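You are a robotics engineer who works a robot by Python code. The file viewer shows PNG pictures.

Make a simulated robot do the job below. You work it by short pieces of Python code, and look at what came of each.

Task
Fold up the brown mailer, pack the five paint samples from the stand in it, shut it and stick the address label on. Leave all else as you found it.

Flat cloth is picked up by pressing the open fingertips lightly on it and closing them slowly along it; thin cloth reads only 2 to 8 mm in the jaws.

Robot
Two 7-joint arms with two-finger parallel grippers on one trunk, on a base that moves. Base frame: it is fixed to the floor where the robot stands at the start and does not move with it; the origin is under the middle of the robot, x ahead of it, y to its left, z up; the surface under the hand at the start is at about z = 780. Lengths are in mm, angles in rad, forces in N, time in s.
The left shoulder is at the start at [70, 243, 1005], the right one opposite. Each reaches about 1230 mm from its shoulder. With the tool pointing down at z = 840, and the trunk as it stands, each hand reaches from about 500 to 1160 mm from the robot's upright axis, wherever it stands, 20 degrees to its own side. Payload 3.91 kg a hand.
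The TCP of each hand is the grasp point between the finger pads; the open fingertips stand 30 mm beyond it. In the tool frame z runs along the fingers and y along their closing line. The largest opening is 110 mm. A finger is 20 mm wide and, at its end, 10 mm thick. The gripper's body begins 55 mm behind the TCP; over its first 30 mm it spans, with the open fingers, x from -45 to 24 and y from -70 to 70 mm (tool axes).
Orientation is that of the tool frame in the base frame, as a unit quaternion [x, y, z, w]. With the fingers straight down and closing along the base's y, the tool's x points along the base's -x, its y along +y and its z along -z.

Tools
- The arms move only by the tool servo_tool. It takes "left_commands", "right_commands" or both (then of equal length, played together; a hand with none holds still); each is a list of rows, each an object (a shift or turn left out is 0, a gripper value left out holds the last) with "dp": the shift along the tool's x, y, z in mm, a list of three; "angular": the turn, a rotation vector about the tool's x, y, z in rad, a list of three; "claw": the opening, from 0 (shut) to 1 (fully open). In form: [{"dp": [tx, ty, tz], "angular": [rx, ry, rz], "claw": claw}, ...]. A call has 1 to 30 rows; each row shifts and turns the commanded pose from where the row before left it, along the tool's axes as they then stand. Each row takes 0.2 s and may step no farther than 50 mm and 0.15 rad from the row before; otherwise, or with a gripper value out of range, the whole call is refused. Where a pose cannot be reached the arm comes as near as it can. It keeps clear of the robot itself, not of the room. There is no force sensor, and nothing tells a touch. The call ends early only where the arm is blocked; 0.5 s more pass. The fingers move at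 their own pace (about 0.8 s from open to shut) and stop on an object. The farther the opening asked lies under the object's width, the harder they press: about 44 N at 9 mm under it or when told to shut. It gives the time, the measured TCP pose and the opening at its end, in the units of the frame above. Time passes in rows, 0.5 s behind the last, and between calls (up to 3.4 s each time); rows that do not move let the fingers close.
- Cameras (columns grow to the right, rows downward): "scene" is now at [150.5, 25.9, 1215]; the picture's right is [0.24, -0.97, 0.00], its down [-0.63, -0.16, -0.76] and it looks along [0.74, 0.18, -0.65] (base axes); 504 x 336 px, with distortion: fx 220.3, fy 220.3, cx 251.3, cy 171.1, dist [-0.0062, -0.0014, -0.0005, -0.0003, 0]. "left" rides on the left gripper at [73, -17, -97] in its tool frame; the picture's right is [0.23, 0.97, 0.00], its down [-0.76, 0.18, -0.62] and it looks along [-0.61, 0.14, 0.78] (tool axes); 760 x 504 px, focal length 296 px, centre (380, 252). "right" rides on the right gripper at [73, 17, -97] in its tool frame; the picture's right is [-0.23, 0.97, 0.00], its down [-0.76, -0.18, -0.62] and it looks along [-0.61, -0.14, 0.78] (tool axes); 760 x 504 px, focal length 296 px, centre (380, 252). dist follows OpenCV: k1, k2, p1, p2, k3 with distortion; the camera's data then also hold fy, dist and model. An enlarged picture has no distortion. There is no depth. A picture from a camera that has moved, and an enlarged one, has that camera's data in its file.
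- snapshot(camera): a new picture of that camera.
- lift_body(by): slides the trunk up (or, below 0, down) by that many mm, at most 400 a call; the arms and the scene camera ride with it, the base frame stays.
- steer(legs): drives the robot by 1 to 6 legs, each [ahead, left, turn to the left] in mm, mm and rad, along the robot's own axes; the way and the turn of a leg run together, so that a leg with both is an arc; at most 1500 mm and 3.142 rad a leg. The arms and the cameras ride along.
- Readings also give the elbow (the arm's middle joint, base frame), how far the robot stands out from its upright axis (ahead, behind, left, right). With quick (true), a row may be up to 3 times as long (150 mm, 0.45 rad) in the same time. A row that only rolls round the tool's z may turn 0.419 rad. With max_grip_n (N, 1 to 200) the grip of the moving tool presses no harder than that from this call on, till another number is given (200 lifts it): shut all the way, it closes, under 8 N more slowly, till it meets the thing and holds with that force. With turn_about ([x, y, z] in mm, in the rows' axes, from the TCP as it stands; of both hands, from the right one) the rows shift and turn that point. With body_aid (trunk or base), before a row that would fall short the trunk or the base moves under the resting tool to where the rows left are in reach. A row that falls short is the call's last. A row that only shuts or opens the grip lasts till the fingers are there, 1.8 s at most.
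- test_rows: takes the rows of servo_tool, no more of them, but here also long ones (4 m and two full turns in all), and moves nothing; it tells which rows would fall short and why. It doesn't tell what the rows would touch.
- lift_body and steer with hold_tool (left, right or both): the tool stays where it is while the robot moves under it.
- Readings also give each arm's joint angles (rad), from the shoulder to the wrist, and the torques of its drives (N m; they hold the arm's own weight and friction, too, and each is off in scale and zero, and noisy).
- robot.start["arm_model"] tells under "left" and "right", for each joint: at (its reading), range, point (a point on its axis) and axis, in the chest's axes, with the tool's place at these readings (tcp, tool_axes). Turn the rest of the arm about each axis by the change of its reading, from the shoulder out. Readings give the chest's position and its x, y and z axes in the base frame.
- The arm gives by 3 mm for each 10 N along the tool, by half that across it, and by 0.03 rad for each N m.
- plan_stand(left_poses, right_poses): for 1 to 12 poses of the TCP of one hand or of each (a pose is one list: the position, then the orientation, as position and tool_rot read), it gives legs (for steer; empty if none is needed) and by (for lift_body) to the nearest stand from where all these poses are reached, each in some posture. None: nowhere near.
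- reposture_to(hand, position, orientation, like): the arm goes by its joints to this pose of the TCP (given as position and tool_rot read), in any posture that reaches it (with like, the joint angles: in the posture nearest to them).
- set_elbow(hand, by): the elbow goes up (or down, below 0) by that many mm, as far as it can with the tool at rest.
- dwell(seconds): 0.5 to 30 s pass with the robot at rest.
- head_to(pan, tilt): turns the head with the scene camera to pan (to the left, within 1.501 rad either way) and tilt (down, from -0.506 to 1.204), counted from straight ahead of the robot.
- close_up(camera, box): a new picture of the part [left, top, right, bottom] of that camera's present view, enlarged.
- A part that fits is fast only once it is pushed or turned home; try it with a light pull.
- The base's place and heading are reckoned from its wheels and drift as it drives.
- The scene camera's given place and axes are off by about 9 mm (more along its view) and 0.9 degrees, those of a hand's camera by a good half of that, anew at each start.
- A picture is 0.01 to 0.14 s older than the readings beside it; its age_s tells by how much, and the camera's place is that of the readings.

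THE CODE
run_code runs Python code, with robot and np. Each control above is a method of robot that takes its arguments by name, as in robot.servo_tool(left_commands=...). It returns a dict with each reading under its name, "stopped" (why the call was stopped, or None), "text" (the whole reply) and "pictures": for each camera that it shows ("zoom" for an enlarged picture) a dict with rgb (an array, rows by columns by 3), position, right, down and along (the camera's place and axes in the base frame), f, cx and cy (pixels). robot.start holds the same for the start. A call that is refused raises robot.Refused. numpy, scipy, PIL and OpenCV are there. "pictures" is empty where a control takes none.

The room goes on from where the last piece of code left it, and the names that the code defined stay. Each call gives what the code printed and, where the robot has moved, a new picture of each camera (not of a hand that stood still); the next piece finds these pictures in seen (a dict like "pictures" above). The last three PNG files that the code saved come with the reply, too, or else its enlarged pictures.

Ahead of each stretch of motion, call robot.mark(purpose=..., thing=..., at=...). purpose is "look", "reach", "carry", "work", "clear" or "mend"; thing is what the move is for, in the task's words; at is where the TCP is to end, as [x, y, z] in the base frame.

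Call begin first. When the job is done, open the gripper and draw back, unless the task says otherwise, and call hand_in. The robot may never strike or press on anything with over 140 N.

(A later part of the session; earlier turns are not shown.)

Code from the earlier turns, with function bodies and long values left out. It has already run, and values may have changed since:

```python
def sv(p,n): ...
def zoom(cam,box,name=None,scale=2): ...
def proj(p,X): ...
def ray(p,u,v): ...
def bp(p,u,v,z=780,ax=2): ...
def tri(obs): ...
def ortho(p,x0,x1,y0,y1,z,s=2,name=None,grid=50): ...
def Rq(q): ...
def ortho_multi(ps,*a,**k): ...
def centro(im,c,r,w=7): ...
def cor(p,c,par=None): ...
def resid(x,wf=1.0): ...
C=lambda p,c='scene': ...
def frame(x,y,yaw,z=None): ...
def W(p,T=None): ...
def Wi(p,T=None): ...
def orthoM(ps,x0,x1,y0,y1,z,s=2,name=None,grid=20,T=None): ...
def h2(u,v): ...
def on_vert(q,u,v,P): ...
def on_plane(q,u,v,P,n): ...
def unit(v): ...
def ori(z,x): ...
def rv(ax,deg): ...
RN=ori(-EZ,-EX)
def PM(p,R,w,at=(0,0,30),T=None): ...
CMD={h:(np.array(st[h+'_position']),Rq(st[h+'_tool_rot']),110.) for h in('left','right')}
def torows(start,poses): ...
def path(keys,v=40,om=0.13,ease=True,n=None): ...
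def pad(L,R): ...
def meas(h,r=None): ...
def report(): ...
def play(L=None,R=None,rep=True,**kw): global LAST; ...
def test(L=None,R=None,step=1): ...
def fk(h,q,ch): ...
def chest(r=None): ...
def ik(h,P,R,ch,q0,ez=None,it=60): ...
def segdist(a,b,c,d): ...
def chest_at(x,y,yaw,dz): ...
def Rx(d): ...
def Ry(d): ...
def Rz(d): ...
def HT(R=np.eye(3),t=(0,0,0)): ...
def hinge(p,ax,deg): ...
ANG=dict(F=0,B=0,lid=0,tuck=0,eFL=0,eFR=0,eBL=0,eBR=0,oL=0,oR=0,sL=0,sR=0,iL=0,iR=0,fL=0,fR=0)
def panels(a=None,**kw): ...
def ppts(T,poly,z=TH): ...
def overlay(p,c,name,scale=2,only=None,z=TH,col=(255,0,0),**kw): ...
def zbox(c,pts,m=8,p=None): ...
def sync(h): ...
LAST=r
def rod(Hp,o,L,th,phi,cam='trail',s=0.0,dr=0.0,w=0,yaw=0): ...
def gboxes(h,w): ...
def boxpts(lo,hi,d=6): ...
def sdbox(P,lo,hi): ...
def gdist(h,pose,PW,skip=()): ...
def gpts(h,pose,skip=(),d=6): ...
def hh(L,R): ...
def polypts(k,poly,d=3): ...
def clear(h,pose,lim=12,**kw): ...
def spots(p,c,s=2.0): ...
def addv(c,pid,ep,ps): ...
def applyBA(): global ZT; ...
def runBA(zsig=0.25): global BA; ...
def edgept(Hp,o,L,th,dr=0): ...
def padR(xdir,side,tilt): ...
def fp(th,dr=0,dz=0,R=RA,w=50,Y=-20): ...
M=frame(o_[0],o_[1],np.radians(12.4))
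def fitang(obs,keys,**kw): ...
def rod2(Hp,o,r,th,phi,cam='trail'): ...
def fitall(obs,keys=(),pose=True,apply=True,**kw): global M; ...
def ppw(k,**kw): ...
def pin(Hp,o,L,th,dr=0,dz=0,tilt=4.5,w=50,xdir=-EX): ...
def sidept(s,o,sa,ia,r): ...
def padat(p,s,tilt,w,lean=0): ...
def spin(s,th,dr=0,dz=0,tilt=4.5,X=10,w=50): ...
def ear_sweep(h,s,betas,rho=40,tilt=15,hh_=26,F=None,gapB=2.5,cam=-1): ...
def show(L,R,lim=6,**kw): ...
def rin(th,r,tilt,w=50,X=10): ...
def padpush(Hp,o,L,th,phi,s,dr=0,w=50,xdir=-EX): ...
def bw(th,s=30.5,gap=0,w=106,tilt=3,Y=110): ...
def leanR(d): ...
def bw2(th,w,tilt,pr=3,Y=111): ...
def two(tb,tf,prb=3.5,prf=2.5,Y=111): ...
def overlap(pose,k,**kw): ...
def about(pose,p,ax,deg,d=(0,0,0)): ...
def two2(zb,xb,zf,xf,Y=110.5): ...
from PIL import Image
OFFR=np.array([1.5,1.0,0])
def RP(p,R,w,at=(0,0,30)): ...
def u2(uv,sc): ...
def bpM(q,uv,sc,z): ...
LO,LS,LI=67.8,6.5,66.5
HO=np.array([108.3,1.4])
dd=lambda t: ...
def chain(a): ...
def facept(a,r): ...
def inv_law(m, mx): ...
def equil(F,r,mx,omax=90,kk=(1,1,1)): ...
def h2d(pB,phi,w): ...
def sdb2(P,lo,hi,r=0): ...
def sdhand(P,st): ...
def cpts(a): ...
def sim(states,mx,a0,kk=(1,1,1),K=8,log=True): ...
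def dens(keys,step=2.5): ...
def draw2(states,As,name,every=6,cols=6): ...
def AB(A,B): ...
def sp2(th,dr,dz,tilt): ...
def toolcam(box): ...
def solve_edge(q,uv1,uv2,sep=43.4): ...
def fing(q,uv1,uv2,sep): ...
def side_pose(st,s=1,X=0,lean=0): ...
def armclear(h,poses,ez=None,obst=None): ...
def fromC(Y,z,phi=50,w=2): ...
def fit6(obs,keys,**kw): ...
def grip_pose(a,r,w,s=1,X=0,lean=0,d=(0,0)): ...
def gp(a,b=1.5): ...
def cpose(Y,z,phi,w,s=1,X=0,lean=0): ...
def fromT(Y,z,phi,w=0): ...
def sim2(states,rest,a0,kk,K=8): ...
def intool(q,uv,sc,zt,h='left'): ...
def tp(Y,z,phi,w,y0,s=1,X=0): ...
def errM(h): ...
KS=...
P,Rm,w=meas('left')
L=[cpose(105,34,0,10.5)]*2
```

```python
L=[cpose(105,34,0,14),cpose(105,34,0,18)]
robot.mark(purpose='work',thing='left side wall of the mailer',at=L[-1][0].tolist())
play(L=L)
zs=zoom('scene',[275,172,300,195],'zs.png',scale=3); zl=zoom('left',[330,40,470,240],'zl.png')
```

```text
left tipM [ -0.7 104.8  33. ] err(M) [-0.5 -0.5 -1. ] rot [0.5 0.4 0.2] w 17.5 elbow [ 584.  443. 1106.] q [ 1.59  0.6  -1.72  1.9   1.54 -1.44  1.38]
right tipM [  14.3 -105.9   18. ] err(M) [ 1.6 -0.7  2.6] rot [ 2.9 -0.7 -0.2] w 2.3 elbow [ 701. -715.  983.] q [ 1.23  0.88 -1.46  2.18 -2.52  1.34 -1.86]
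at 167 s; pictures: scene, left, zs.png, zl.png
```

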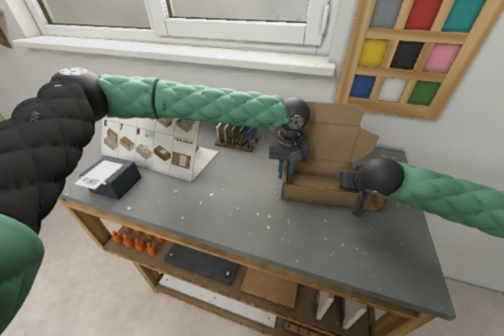

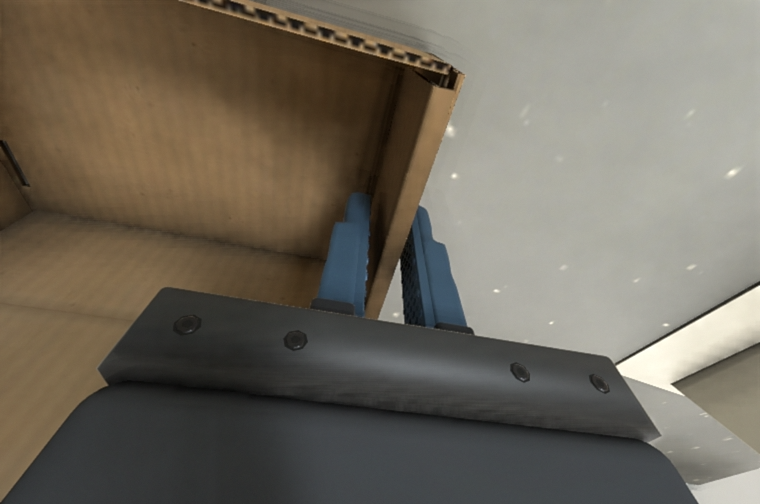

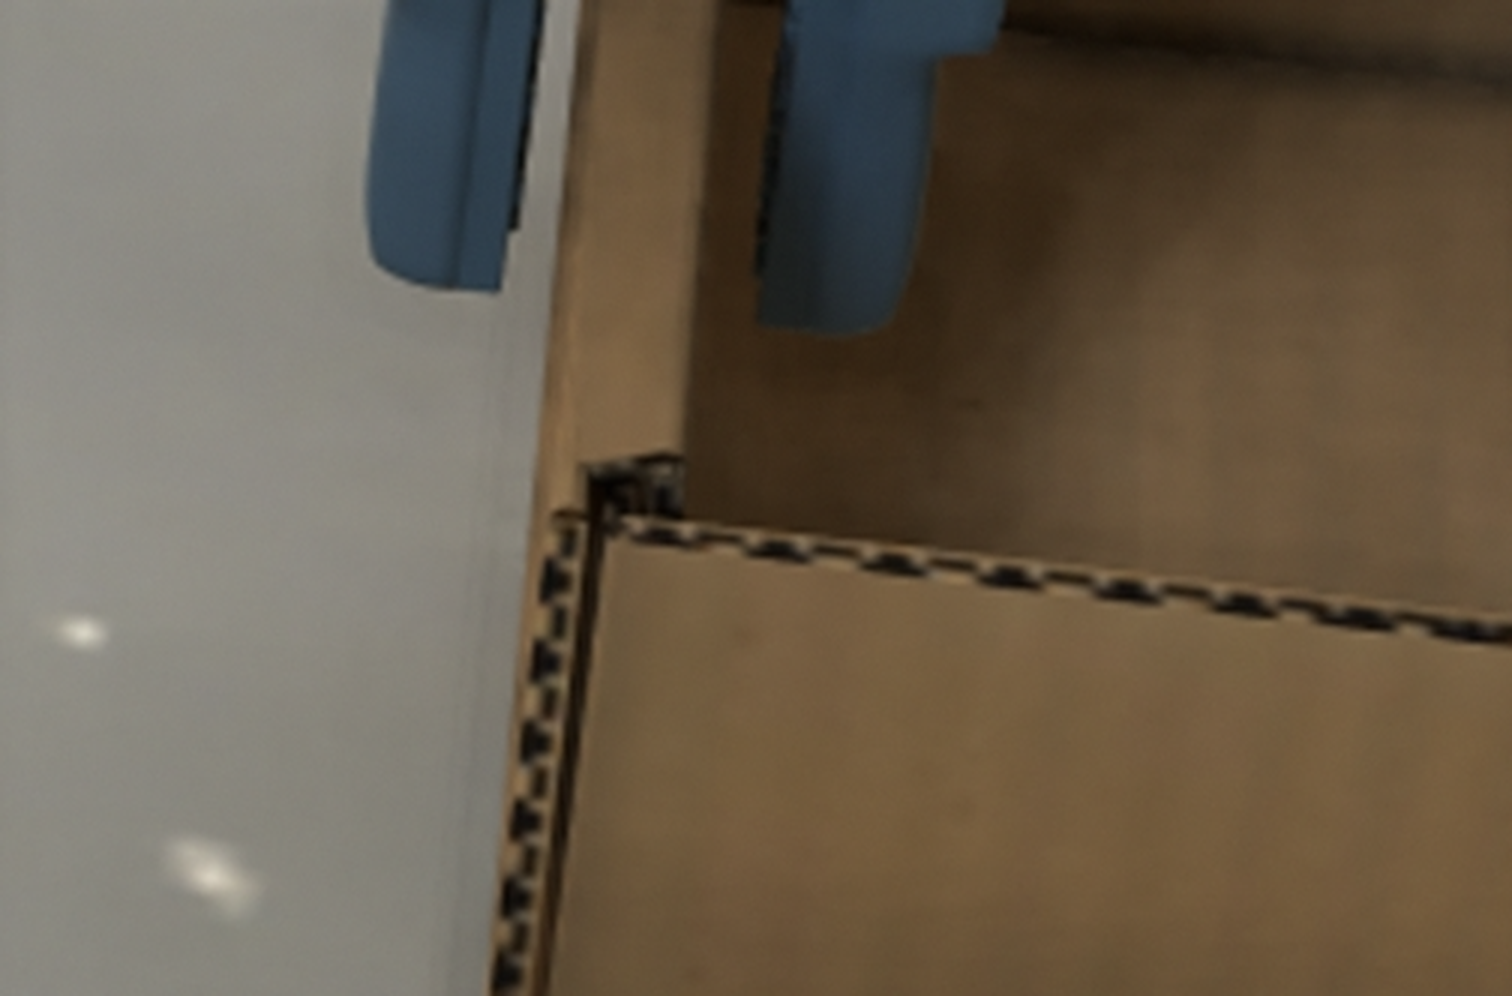

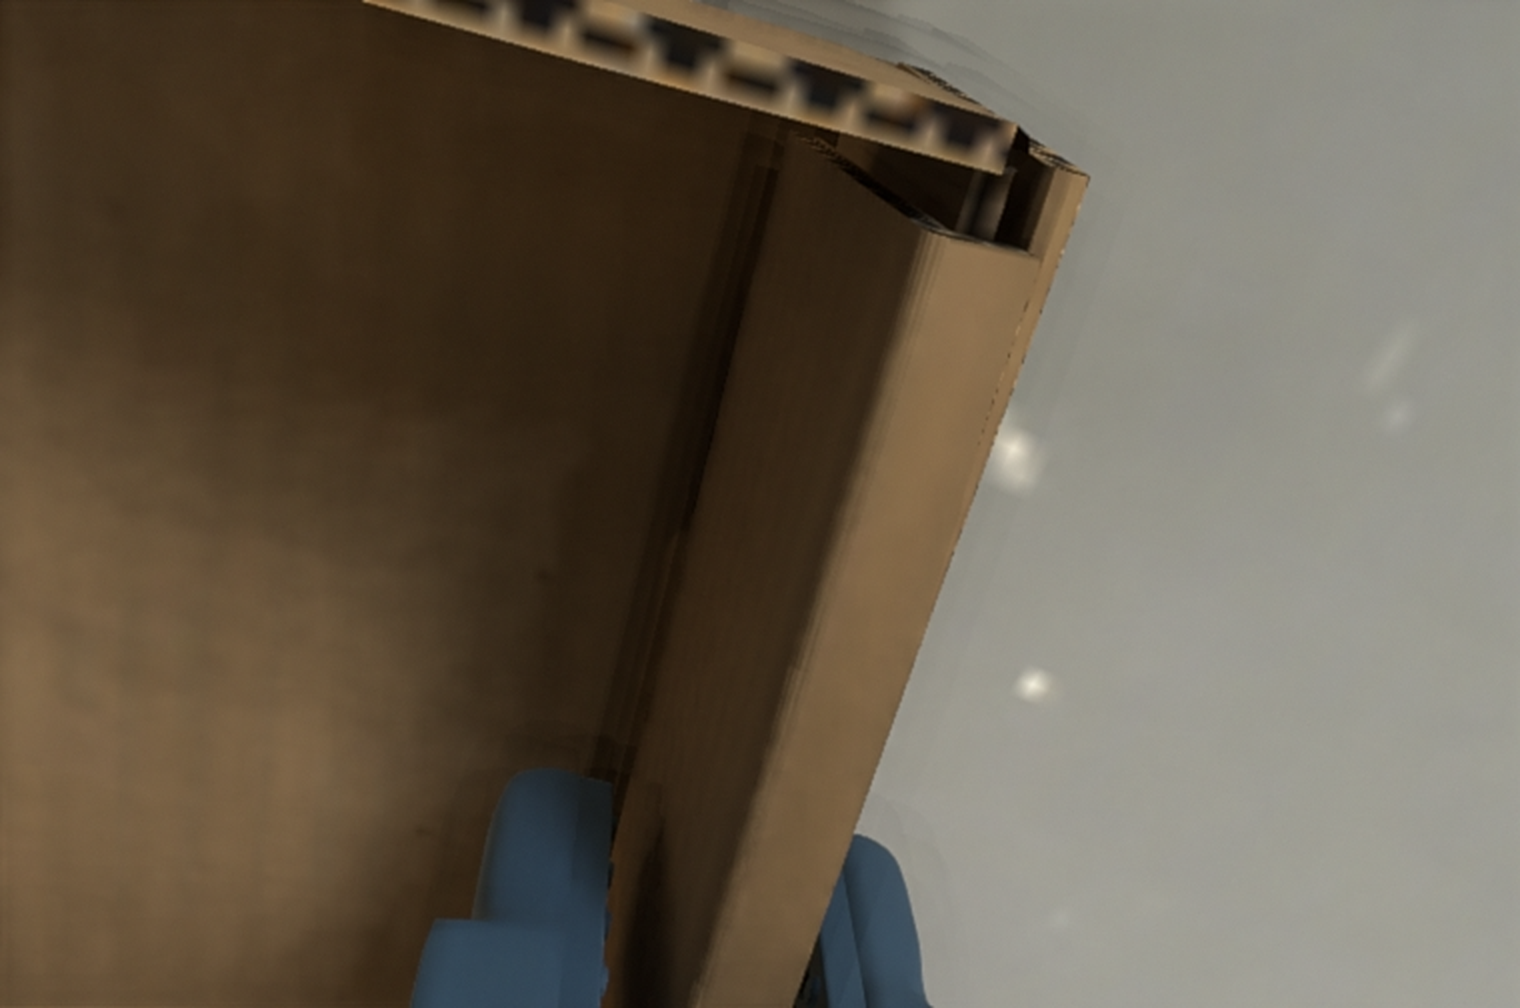

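```python
ANG.update(oL=90,sL=74,iL=106,eFL=90,eBL=90)
OFFL=np.array([-0.3,-0.4,-0.8])
gl=PM(np.array((19,105,29))-OFFL,Ry(-40)@RN,18)
L=path([CMD['left'],gl],v=12,om=0.13)
glc=(gl[0],gl[1],0); glp=about(glc,(2,105,45),(1,0,0),3.3,d=(0,0,-5))
L+= [glc,glc,glc]+path([glc,glp],n=2)
n0=len(L)
r0=CMD['right']; rfree=RP((15,-105.6,20),Ry(-40)@RN,16)
r1=RP((-25,-108,70),Ry(-37)@RN,18); r2=RP((-18,-150,96),Ry(-16)@RN,20); r3=RP((0,-189,84),RN@Rx(-4),22)
R=[r0]*n0+[(r0[0],r0[1],10),rfree]+path([rfree,r1,r2,r3],v=30)
R[n0-2]=about(r0,(3,-105,35),(1,0,0),1.2,d=(0,0,1)); R[n0-1]=about(r0,(3,-105,35),(1,0,0),2.6,d=(0,0,2.5)); R[n0]=(R[n0-1][0],R[n0-1][1],10)
show(L[:n0-4],None,lim=5); show(None,R[n0:],lim=7)
test(L=L,R=R)
```

```text
l [  2. 105.  33.] w18 {'oL': (4.1, 'f+'), 'iL': (4.8, 'f-')}   hh (96.4, 'rail')
l [  6. 105.  32.] w18 {'oL': (4.2, 'f+'), 'iL': (4.7, 'f-')}   hh (95.6, 'body')
l [  9. 105.  31.] w18 {'oL': (4.3, 'f+'), 'iL': (4.7, 'f-')}   hh (95.2, 'body')
l [ 12. 105.  30.] w18 {'oL': (4.3, 'f+'), 'iL': (4.6, 'f-')}   hh (95.2, 'body')
l [ 15. 105.  30.] w18 {'oL': (4.4, 'f+'), 'iL': (4.5, 'f-')}   hh (95.3, 'body')
l [ 18. 105.  30.] w18 {'oL': (4.5, 'f+'), 'iL': (4.5, 'f-')}   hh (95.4, 'body')
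l [ 19. 105.  30.] w18 {'oL': (4.5, 'f+'), 'iL': (4.5, 'f-')}   hh (95.4, 'body')
l [ 19. 105.  30.] w0 {'eFL': (-1.5, 'g+'), 'eBL': (-1.5, 'f+'), 'oL': (-4.5, 'f+'), 'sL': (-3.5, 'g+'), 'iL': (-4.5, 'f-')}   hh (95.4, 'body')
r [  12. -105.   18.] w10 {'F': (2.1, 'rail'), 'eFR': (0.6, 'rail'), 'eBR': (3.2, 'f-')}   hh (100.1, 'rail')
r [  13. -107.   20.] w16 {'F': (5.6, 'rail'), 'eFR': (3.1, 'rail'), 'eBR': (5.5, 'f+')}   hh (102.0, 'rail')
r [  -1. -105.   35.] w17 {'eFR': (6.1, 'f-'), 'eBR': (6.1, 'f-')}   hh (100.6, 'rail')
r [ -20. -105.   57.] w17 {'eFR': (6.9, 'f-')}   hh (103.3, 'body')
r [ -27. -111.   72.] w18 {'eFR': (2.7, 'f+')}   hh (109.5, 'body')
r [ -28. -122.   84.] w19 {}   hh (118.3, 'body')
r [ -24. -136.   93.] w19 {}   hh (132.2, 'body')
r [ -19. -151.   96.] w20 {}   hh (147.4, 'body')
r [ -14. -166.   94.] w21 {}   hh (164.3, 'body')
r [  -6. -182.   88.] w22 {}   hh (182.5, 'body')
r [  -1. -190.   84.] w22 {}   hh (191.2, 'body')
n 23 step 1 every row is in reach
at 167 s; pictures: scene
```

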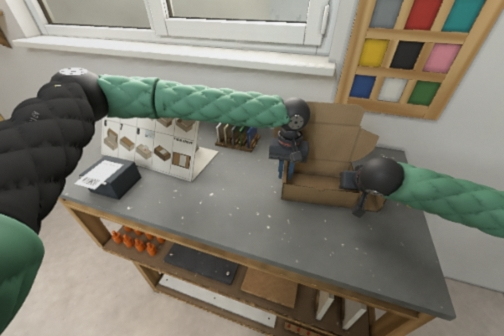

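```python
r1=RP((-29,-106.5,79),Ry(-36)@RN,18)
R=R[:n0+2]+path([rfree,r1,r2,r3],v=30)
robot.mark(purpose='reach',thing='left wall and right inner side panel of the mailer',at=R[-1][0].tolist())
play(L=L,R=R)
ps={c:robot.snapshot(camera=c)['pictures'][c] for c in ['scene','left','right']}
ANG.update(eFR=86,eBR=83)
overlay(ps['right'],'right','o2.png')
zs=zoom('scene',[270,130,410,220]); overlay(zs,'scene','zs.png',scale=3)
```

```text
left tipM [ 20.3 105.8  29.6] err(M) [0.8 0.3 4.6] rot [-1.8 -0.4 -0.2] w 8.8 elbow [ 580.  441. 1115.] q [ 1.6   0.6  -1.87  2.13  0.72 -1.43  1.76]
right tipM [   0.3 -188.8   81.8] err(M) [ 1.6  0.1 -2.3] rot [ 2.1 -0.4 -0.3] w 21.1 elbow [ 700. -731. 1042.] q [ 1.35  0.92 -1.33  1.92 -1.62  1.58 -2.24]
at 174 s; pictures: scene, right, left, o2.png, zs.png
```

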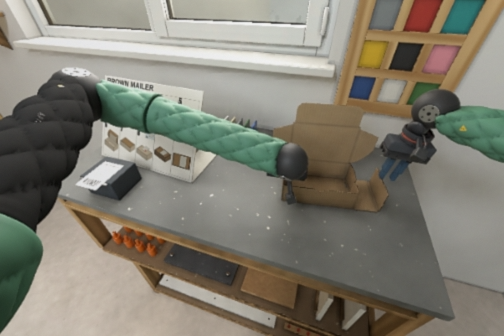

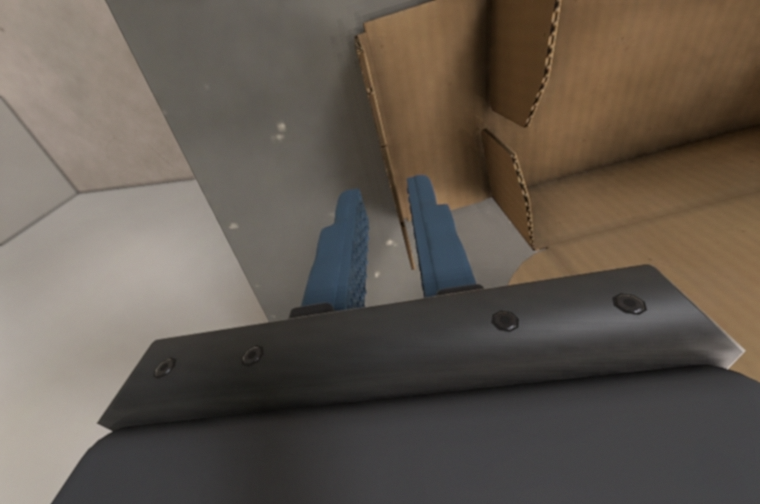

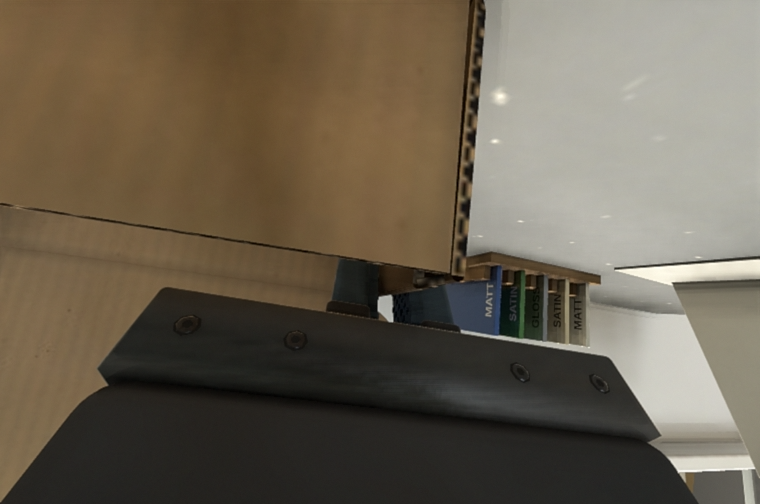

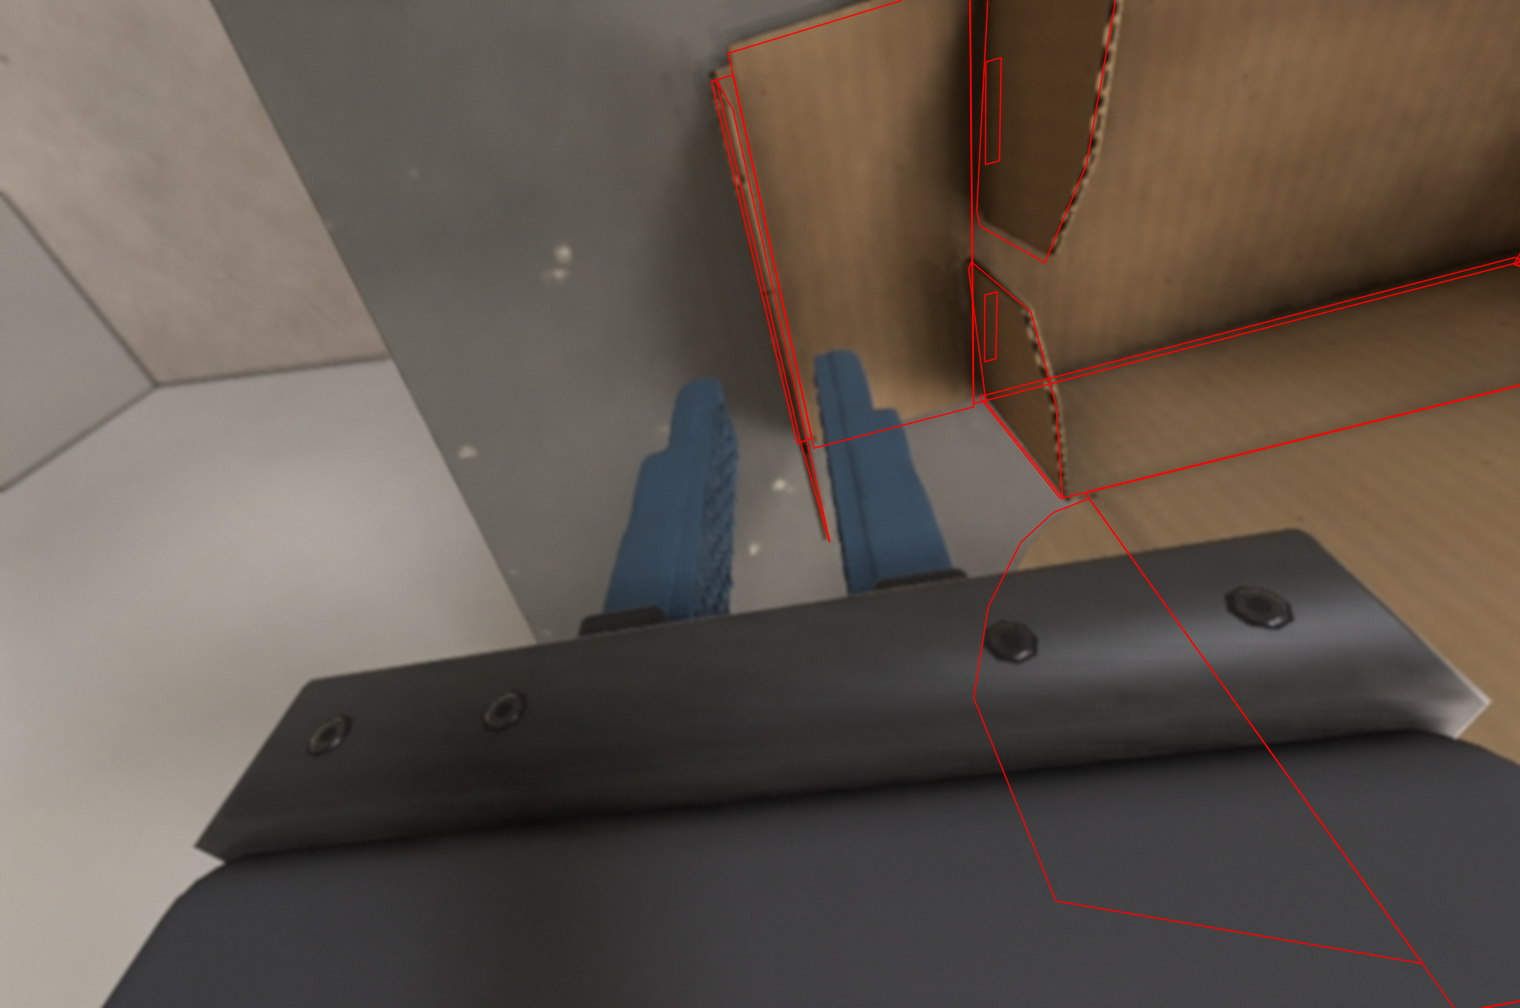

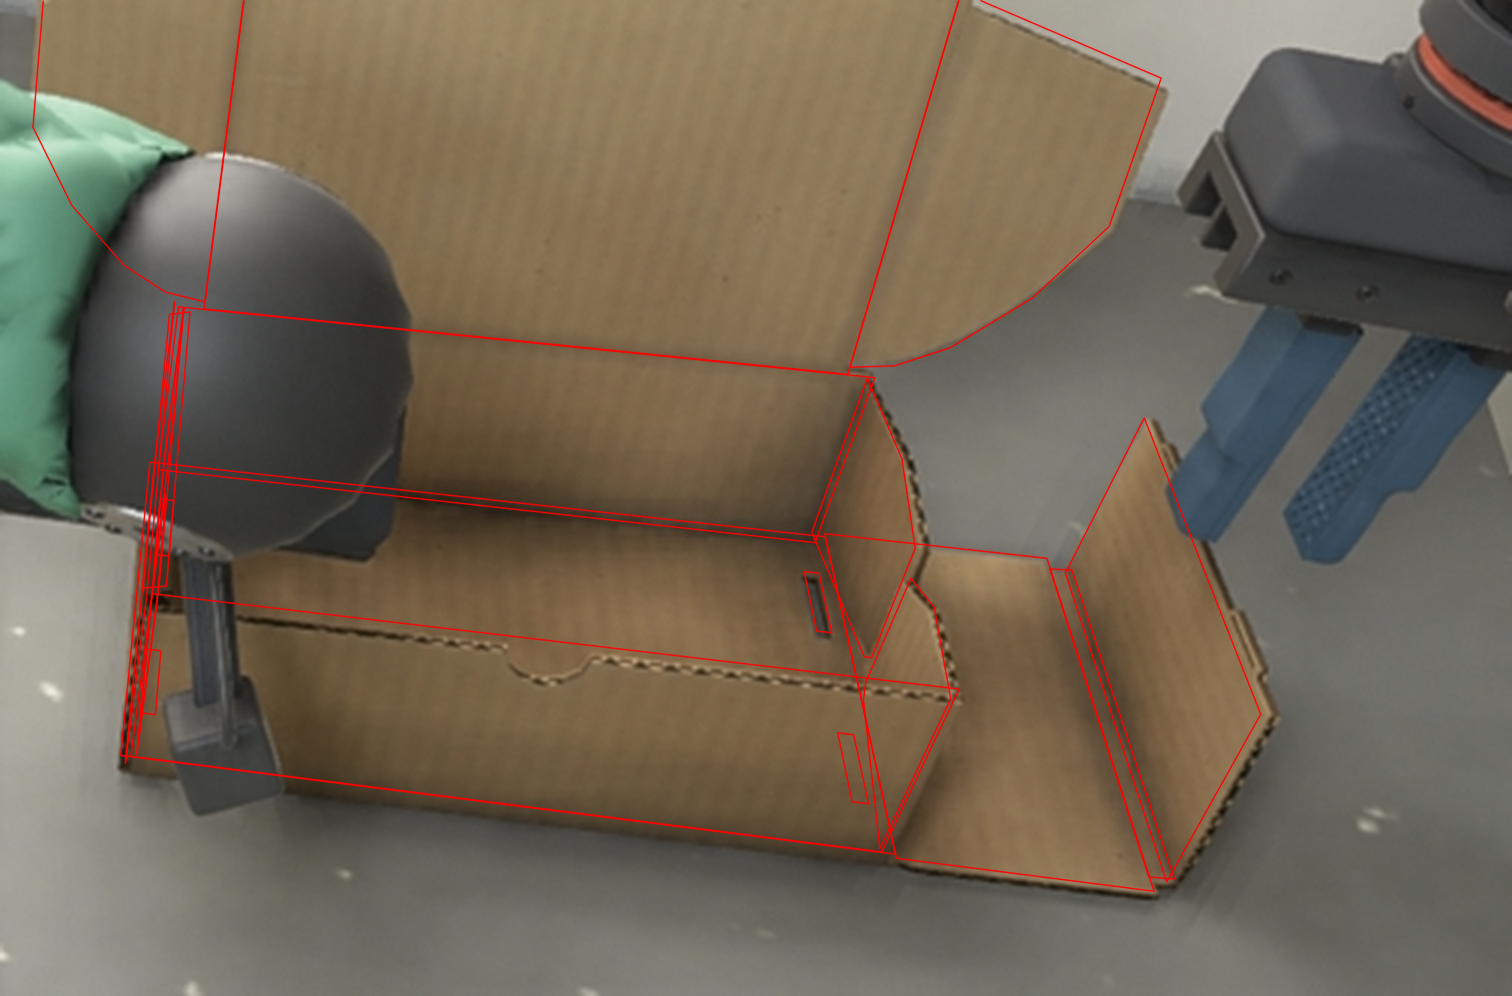

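```python
P,Rm,w=meas('right'); CMD['right']=(P-M[:3,:3]@OFFR,Rm,22.0)
pr=ps['right']
obs=[(pr,'right','oR',(-68,-176.2,2.8),(729,47),2),(pr,'right','iR',(61,-248.6,1.4),(826,540),2),(pr,'right','eFR',(-117,-166.5,1.4),(1050,256),2),(pr,'right','eBR',(117,-166.5,1.4),(1028,312),2),(pr,'right','B',(133,-105.4,1.4),(1066,498),2),(pr,'right','iR',(-63,-183,1.4),(713,74),2),
(zs,'scene','oR',(-68,-176.2,2.8),(1157,893),3),(zs,'scene','iR',(-61,-248.6,1.4),(1273,716),3),(zs,'scene','iR',(61,-248.6,1.4),(1151,420),3),(zs,'scene','F',(-133,-105.4,1.4),(958,699),3),(zs,'scene','B',(133,-105.4,1.4),(871,380),3),(zs,'scene','oL',(-68,108.5,1.4),(124,768),3),(zs,'scene','F',(-133,12,1.4),(507,650),3)]
fitall(obs,keys=['iR','F','B','eFR','eBR'],sR=1); ANG['sR']=1
def gR(a,r=7,w=0,d=(0,0),lean=0,X=0):
    p=grip_pose(a,r,w,s=-1,X=X,lean=lean,d=d); return (p[0]-M[:3,:3]@OFFR,p[1],p[2])
a0=(0,1,ANG['iR'])
L1=path([CMD['right'],gR(a0,60,18),gR(a0,7,14)],v=25)+[gR(a0,7,0)]*3
KA=[(20,4,56),(40,2,28),(58,-2,2),(74,-5,-8),(84,-2,10),(90,6,38)]
L2=path([L1[-1]]+[gR(a,d=-1.5*dd(a[0])) for a in KA],v=11,om=0.13)
show(None,L2[::2],lim=4,oR=90,sR=6,iR=38)
print(len(L1),len(L2)); test(R=L1+L2)
```

```text
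shift [-2.26  0.33  0.5 ] {'iR': 87.8, 'F': 88.9, 'B': 88.2, 'eFR': 88.6, 'eBR': 83.2} res [-0.5  0.7 -1.  -0.2 -0.1 -0.4 -0.1 -0.3 -1.3 -0.2 -1.2  1.2 -0.9  0.1 -0.4  0.8 -0.4  0.5  0.3  0.2 -0.3 -0.8 -1.3  0.7 -1.7 -0.5]
M [877.2 -82. ] 16.51
r [  -2. -183.   15.] w0 {}   hh (179.0, 'rail')
r [  -2. -178.   37.] w0 {}   hh (185.9, 'body')
r [  -1. -165.   58.] w0 {}   hh (192.1, 'body')
r [  -1. -146.   72.] w0 {}   hh (185.7, 'rail')
r [  -1. -130.   78.] w0 {}   hh (164.1, 'wr')
r [  -1. -122.   80.] w0 {}   hh (132.0, 'body')
r [  -1. -116.   81.] w0 {'iR': (1.1, 'f+')}   hh (101.3, 'wr')
r [  -1. -111.   81.] w0 {'sR': (3.4, 'f+'), 'iR': (-2.8, 'f+')}   hh (59.2, 'wr')
r [  -1. -107.   80.] w0 {'sR': (3.7, 'f+'), 'iR': (-7.2, 'g+')}   hh (15.7, 'wr')
r [  -1. -104.   79.] w0 {'iR': (-2.0, 'f-')}   hh (-1.8, 'wr')
7 19
n 26 step 1 every row is in reach
at 174 s; pictures: scene
```

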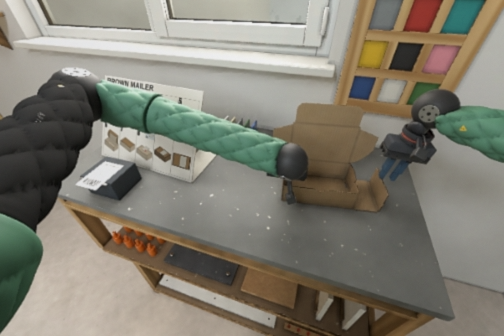

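```python
XR=12
def gR(a,r=7,w=0,d=(0,0),lean=0,X=XR):
    p=grip_pose(a,r,w,s=-1,X=X,lean=lean,d=d); return (p[0]-M[:3,:3]@OFFR,p[1],p[2])
def realhh(Lp,Rp):
    "round model: wrist cylinders/balls, boxes for the rest"
    def parts(h,p):
        pts=gpts(h,p,skip=('wr','fl'),d=8); ax=np.array([p[0]-p[1][:,2]*t for t in np.linspace(100,190,10)]); return pts,ax
    a,aa=parts('left',Lp); b,bb=parts('right',Rp)
    from scipy.spatial import cKDTree as K
    f=lambda x,y:K(x).query(y)[0].min()
    return round(min(f(a,b),f(a,bb)-50,f(aa,b)-50,f(aa,bb)-104),1)
a0=(0,1,ANG['iR'])
L1=path([CMD['right'],gR(a0,60,18),gR(a0,7,14)],v=25)+[gR(a0,7,0)]*3
KA=[(20,4,56),(40,2,28),(58,-2,2),(74,-5,-8),(85,0,8),(90,6,34)]
L2=path([L1[-1]]+[gR(a,d=-1.5*dd(a[0])) for a in KA],v=11,om=0.14)
print([realhh(CMD['left'],p) for p in L2[-4:]],realhh(CMD['left'],gR((90,100,-55))),clear('right',gR((90,100,-55)),lim=40,oR=90,sR=100,iR=-55))
robot.mark(purpose='reach',thing='right inner side panel of the mailer',at=L1[-1][0].tolist())
play(R=L1)
assert 1<LAST['right_width']<3.5 and abs(errM('right')[2])<3
robot.mark(purpose='work',thing='right side wall of the mailer',at=L2[-1][0].tolist())
play(R=L2)
zs=zoom('scene',[300,125,400,215],'zs.png',scale=3)
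```

```text
[np.float64(70.7), np.float64(50.6), np.float64(30.9), np.float64(22.7)] 6.9 {'lid': (20.3, 'fl'), 'tuck': (27.6, 'wr'), 'fL': (27.1, 'wr'), 'eFR': (20.6, 'f+'), 'eBR': (15.9, 'f-'), 'oR': (9.0, 'f-'), 'sR': (5.1, 'f-'), 'iR': (-1.8, 'f+')}
left tipM [ 23.6 105.1  29.6] err(M) [1.  0.1 4.6] rot [-1.8 -0.4 -0.1] w 8.8 elbow [ 583.  440. 1112.] q [ 1.6   0.6  -1.87  2.13  0.72 -1.44  1.76]
right tipM [  11.7 -183.9    7.7] err(M) [ 1.2 -0.1 -0.8] rot [-0.2 -0.   0.2] w 2.3 elbow [ 712. -710. 1018.] q [ 1.3   0.87 -1.4   1.87 -1.74  1.57 -2.25]
left tipM [ 23.9 105.6  29.3] err(M) [1.4 0.6 4.4] rot [-1.8 -0.1 -0. ] w 8.6 elbow [ 583.  439. 1118.] q [ 1.62  0.6  -1.88  2.14  0.73 -1.43  1.76]
right tipM [  11.8 -103.2   79.9] err(M) [1.3 0.9 0.4] rot [-0.   0.1 -0.1] w 2.3 elbow [ 798. -517. 1179.] q [ 1.74  0.49 -1.92  1.83 -1.74  1.93 -1.93]
at 180 s; pictures: scene, right, zs.png
```

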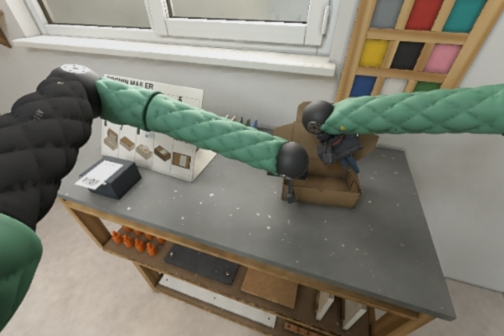

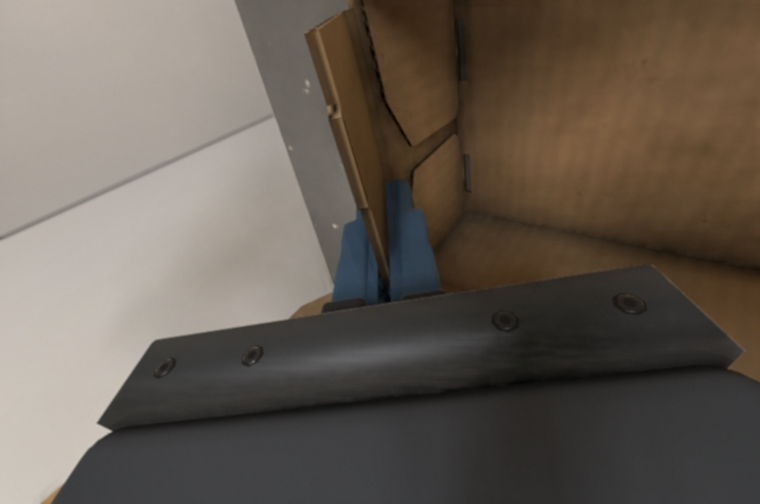

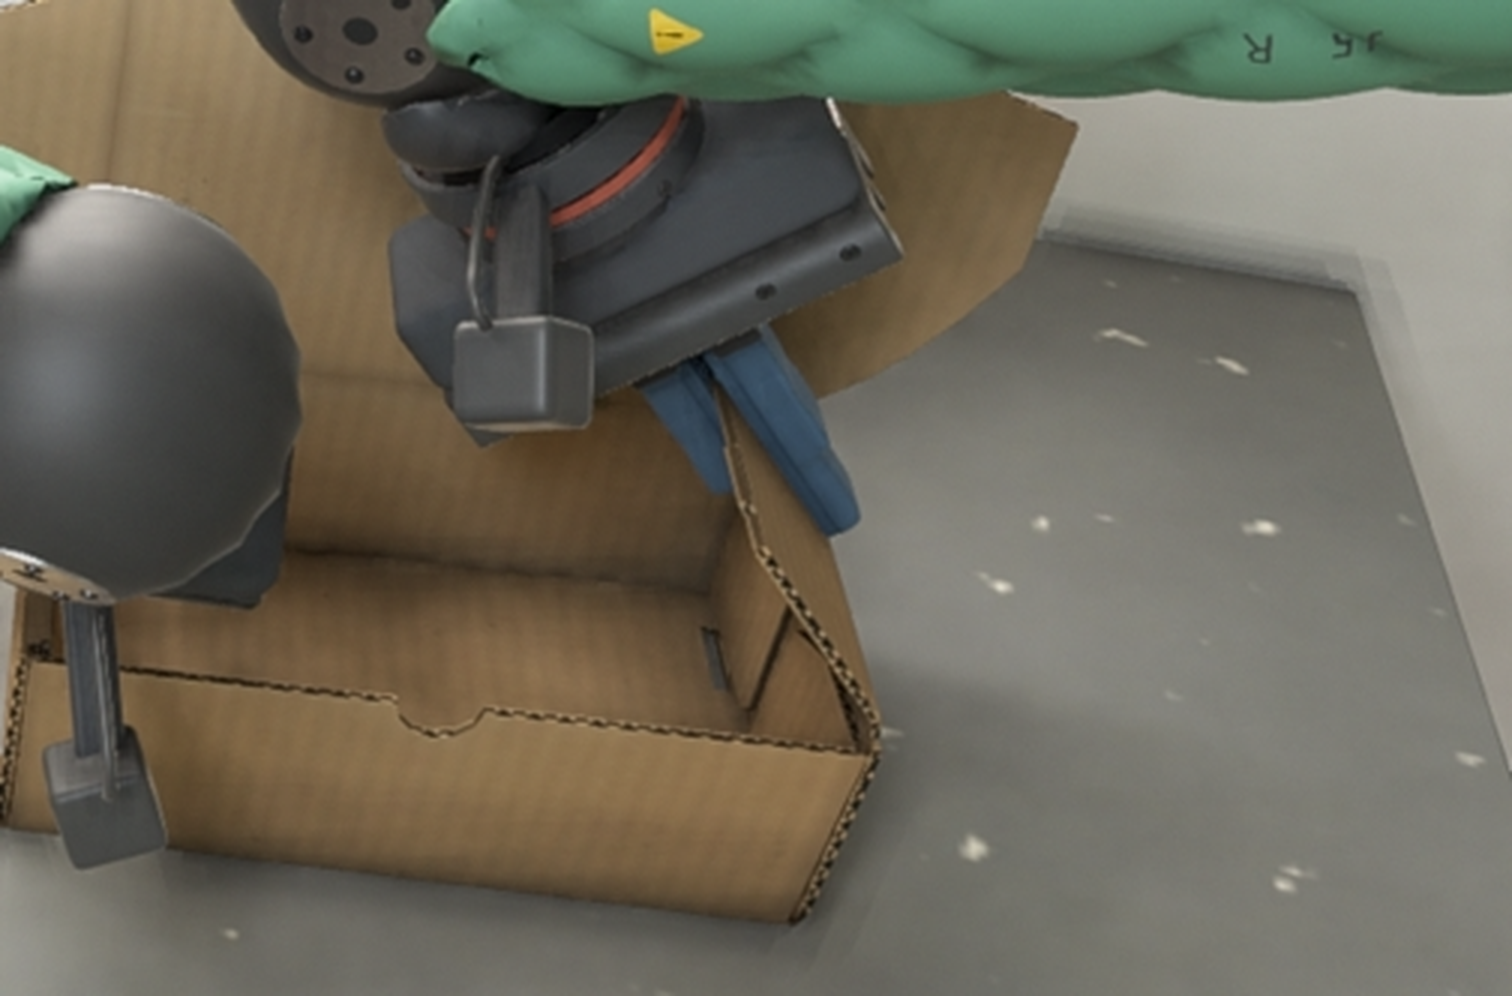

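```python
c0=CMD['right']
def dM(p,d,w=None): return (p[0]+M[:3,:3]@np.array(d,float),p[1],p[2] if w is None else w)
L=[dM(c0,(0,2,-4)),dM(c0,(0,4.5,-8.5)),dM(c0,(0,7,-13)),dM(c0,(0,9,-16))]
robot.mark(purpose='work',thing='top fold of the right side wall',at=L[-1][0].tolist())
play(R=L)
zs=zoom('scene',[335,165,380,205],'zs.png',scale=3)
```

```text
left tipM [ 21.8 106.5  29.5] err(M) [-0.7  1.5  4.6] rot [-1.8 -0.1 -0. ] w 8.6 elbow [ 583.  439. 1118.] q [ 1.61  0.6  -1.88  2.13  0.73 -1.42  1.76]
right tipM [ 11.5 -96.2  72.7] err(M) [ 0.9 -0.4  8.6] rot [-1.7 -0.2  0.1] w 2.4 elbow [ 803. -487. 1218.] q [ 1.83  0.42 -2.06  1.82 -1.67  1.84 -1.9 ]
at 181 s; pictures: scene, right, zs.png
```

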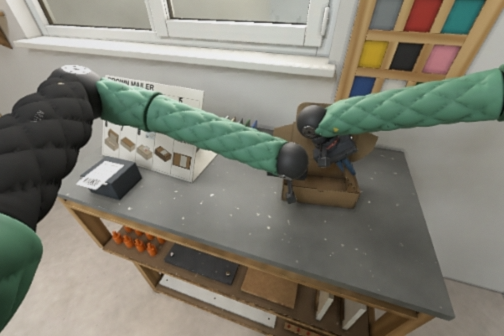

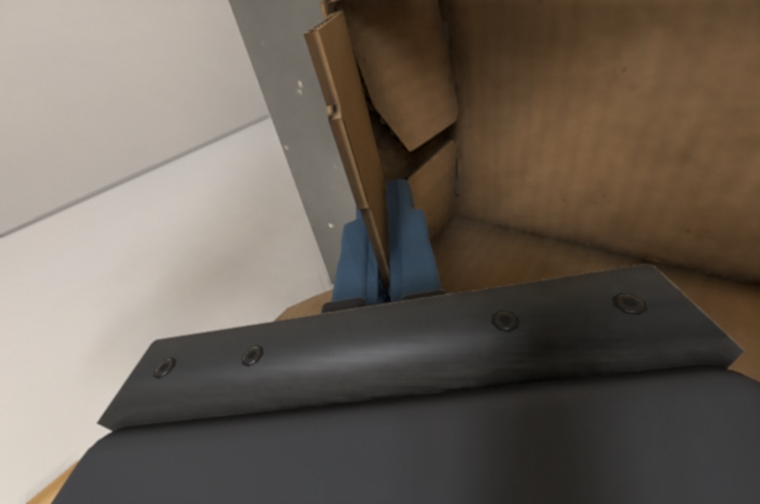

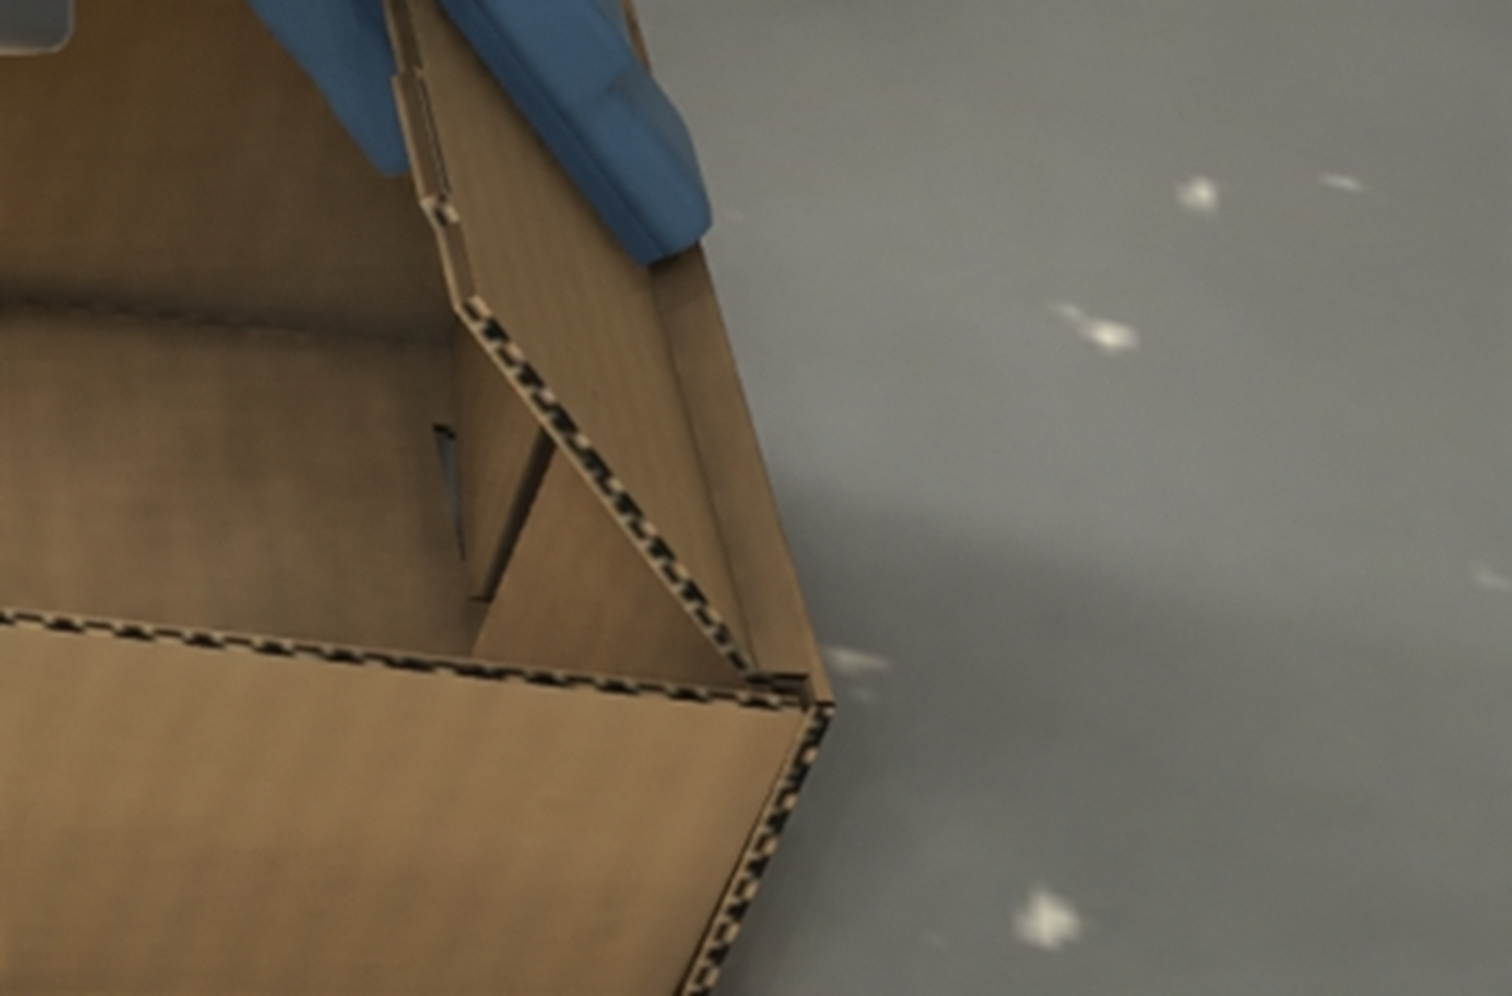

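```python
print(HO,LO,LS)
report()
```

```text
[108.3   1.4] 67.8 6.5
left tipM [ 21.8 106.5  29.5] err(M) [-0.7  1.5  4.6] rot [-1.8 -0.1 -0. ] w 8.6 elbow [ 583.  439. 1118.] q [ 1.61  0.6  -1.88  2.13  0.73 -1.42  1.76]
right tipM [ 11.5 -96.2  72.7] err(M) [ 0.9 -0.4  8.6] rot [-1.7 -0.2  0.1] w 2.4 elbow [ 803. -487. 1218.] q [ 1.83  0.42 -2.06  1.82 -1.67  1.84 -1.9 ]
at 181 s; pictures: none, as the robot has not moved
```

```python
ps={}
for c in ('scene','left','right'):
    ps[c]=robot.snapshot(camera=c)['pictures'][c]
    Image.fromarray(ps[c]['rgb']).save(f'now_{c}.png')
```

```text
at 182 s; pictures: now_scene.png, now_left.png, now_right.png
```

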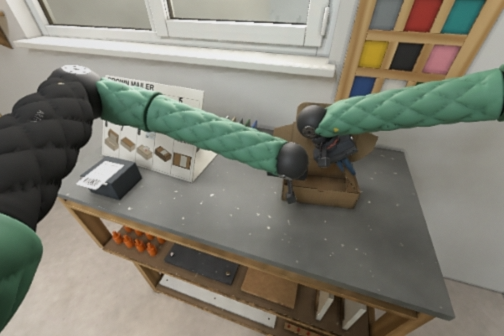

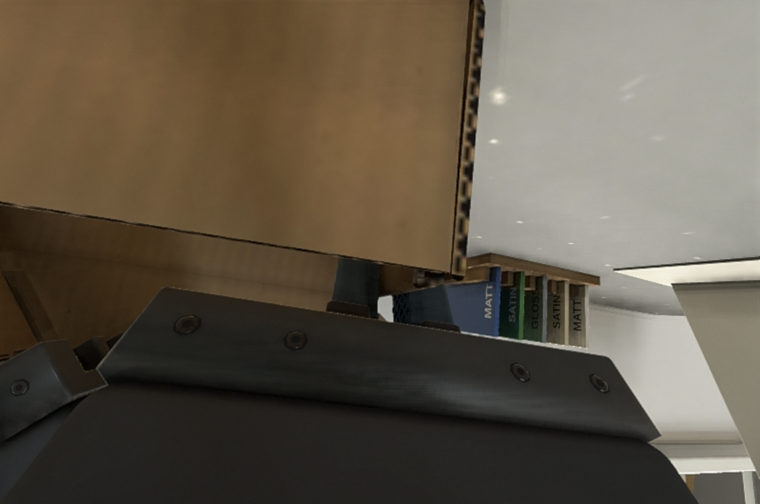

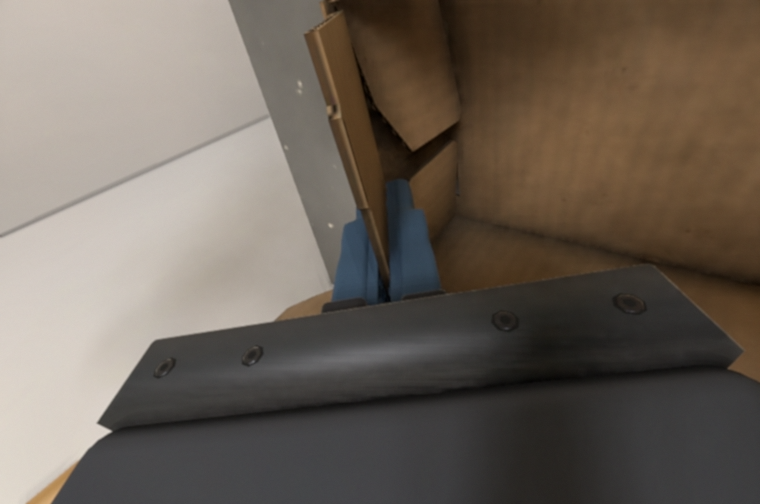

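```python
print(XR,OFFR)
k1=gR((89,58,-22),r=6); k2=gR((68,50,-20),r=6); k3=gR((44,45,-17),r=6)
A1=path([CMD['right'],k1,k2,k3],v=22,om=0.13)
a_=(42,44,-17)
k4=gR(a_,r=7,w=16); k5=gR(a_,r=40,w=22,d=(2,-1)); k6=gR(a_,r=92,w=34,d=(8,-3),X=0)
A2=[k4]+path([k4,k5,k6],v=35)
show(None,A1+A2,oR=44,sR=45,iR=-17,lim=3)
test(None,A1+A2)
```

```text
12 [1.5 1.  0. ]
r [  10. -100.   76.] w0 {}   hh (10.6, 'wr')
r [  10. -108.   78.] w0 {}   hh (32.7, 'wr')
r [  10. -116.   77.] w0 {}   hh (58.6, 'wr')
r [  10. -124.   76.] w0 {}   hh (86.0, 'wr')
r [  11. -132.   76.] w0 {}   hh (113.0, 'wr')
r [  11. -140.   74.] w0 {}   hh (133.4, 'body')
r [  10. -148.   69.] w0 {'iR': (2.4, 'f-')}   hh (152.6, 'body')
r [  11. -156.   63.] w0 {'iR': (-7.2, 'g-')}   hh (172.4, 'body')
r [  11. -160.   61.] w0 {'iR': (-2.1, 'f+')}   hh (181.6, 'body')
r [  11. -163.   60.] w16 {'iR': (0.0, 'g+')}   hh (189.3, 'body')
r [  11. -170.   75.] w19 {'iR': (0.6, 'g+')}   hh (198.5, 'body')
r [   9. -182.  101.] w25 {'iR': (1.1, 'f+')}   hh (208.0, 'rail')
r [   3. -195.  125.] w31 {}   hh (217.7, 'body')
r [  -1. -201.  136.] w34 {}   hh (222.4, 'body')
n 14 step 1 every row is in reach
at 182 s; pictures: scene
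```

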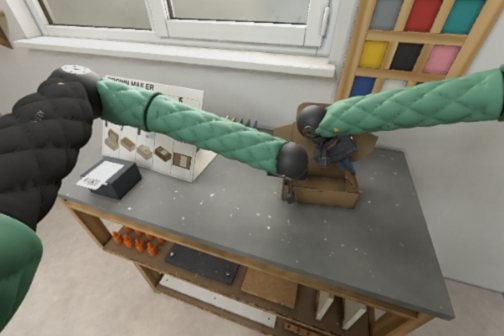

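```python
robot.mark(purpose='clear',thing='right side flap of the mailer',at=[float(x) for x in A2[-1][0]])
r=play(R=A1+A2)
```

```text
left tipM [ 23.1 105.1  29.7] err(M) [0.5 0.1 4.8] rot [-1.7 -0.1 -0. ] w 8.8 elbow [ 581.  442. 1117.] q [ 1.62  0.6  -1.88  2.14  0.74 -1.43  1.76]
right tipM [   0.9 -201.8  137.6] err(M) [ 2.3 -0.8  1.5] rot [ 0.2 -0.3  0.3] w 34.2 elbow [ 669. -771. 1144.] q [ 1.71  1.02 -1.7   1.88 -1.24  1.28 -2.42]
at 185 s; pictures: scene, right
```

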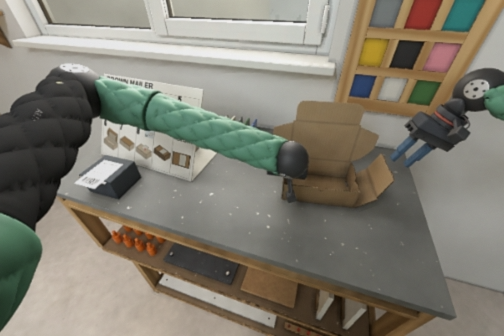

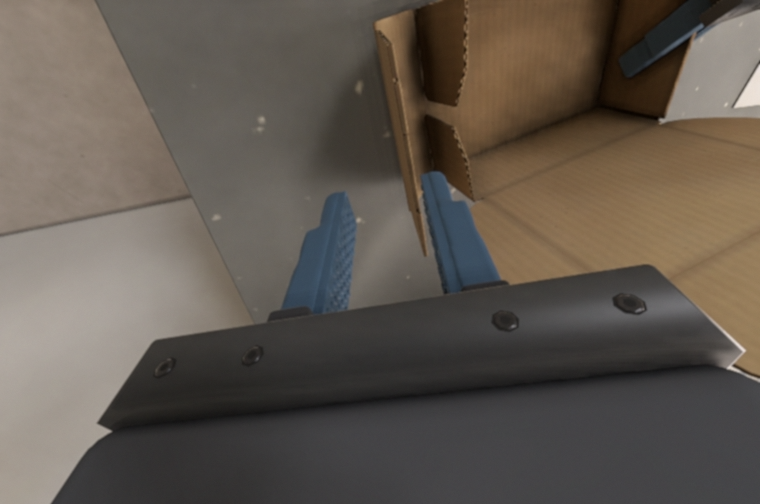

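```python
pz=zoom('scene',(330,130,414,214),'z1.png',1)
pr=seen['right']
overlay(pr,'right','o1.png',scale=2,oR=42,sR=44,iR=-12)
overlay(pz,'scene','o2.png',scale=2,oR=42,sR=44,iR=-12)
```

```text
at 185 s; pictures: z1.png, o1.png, o2.png
```

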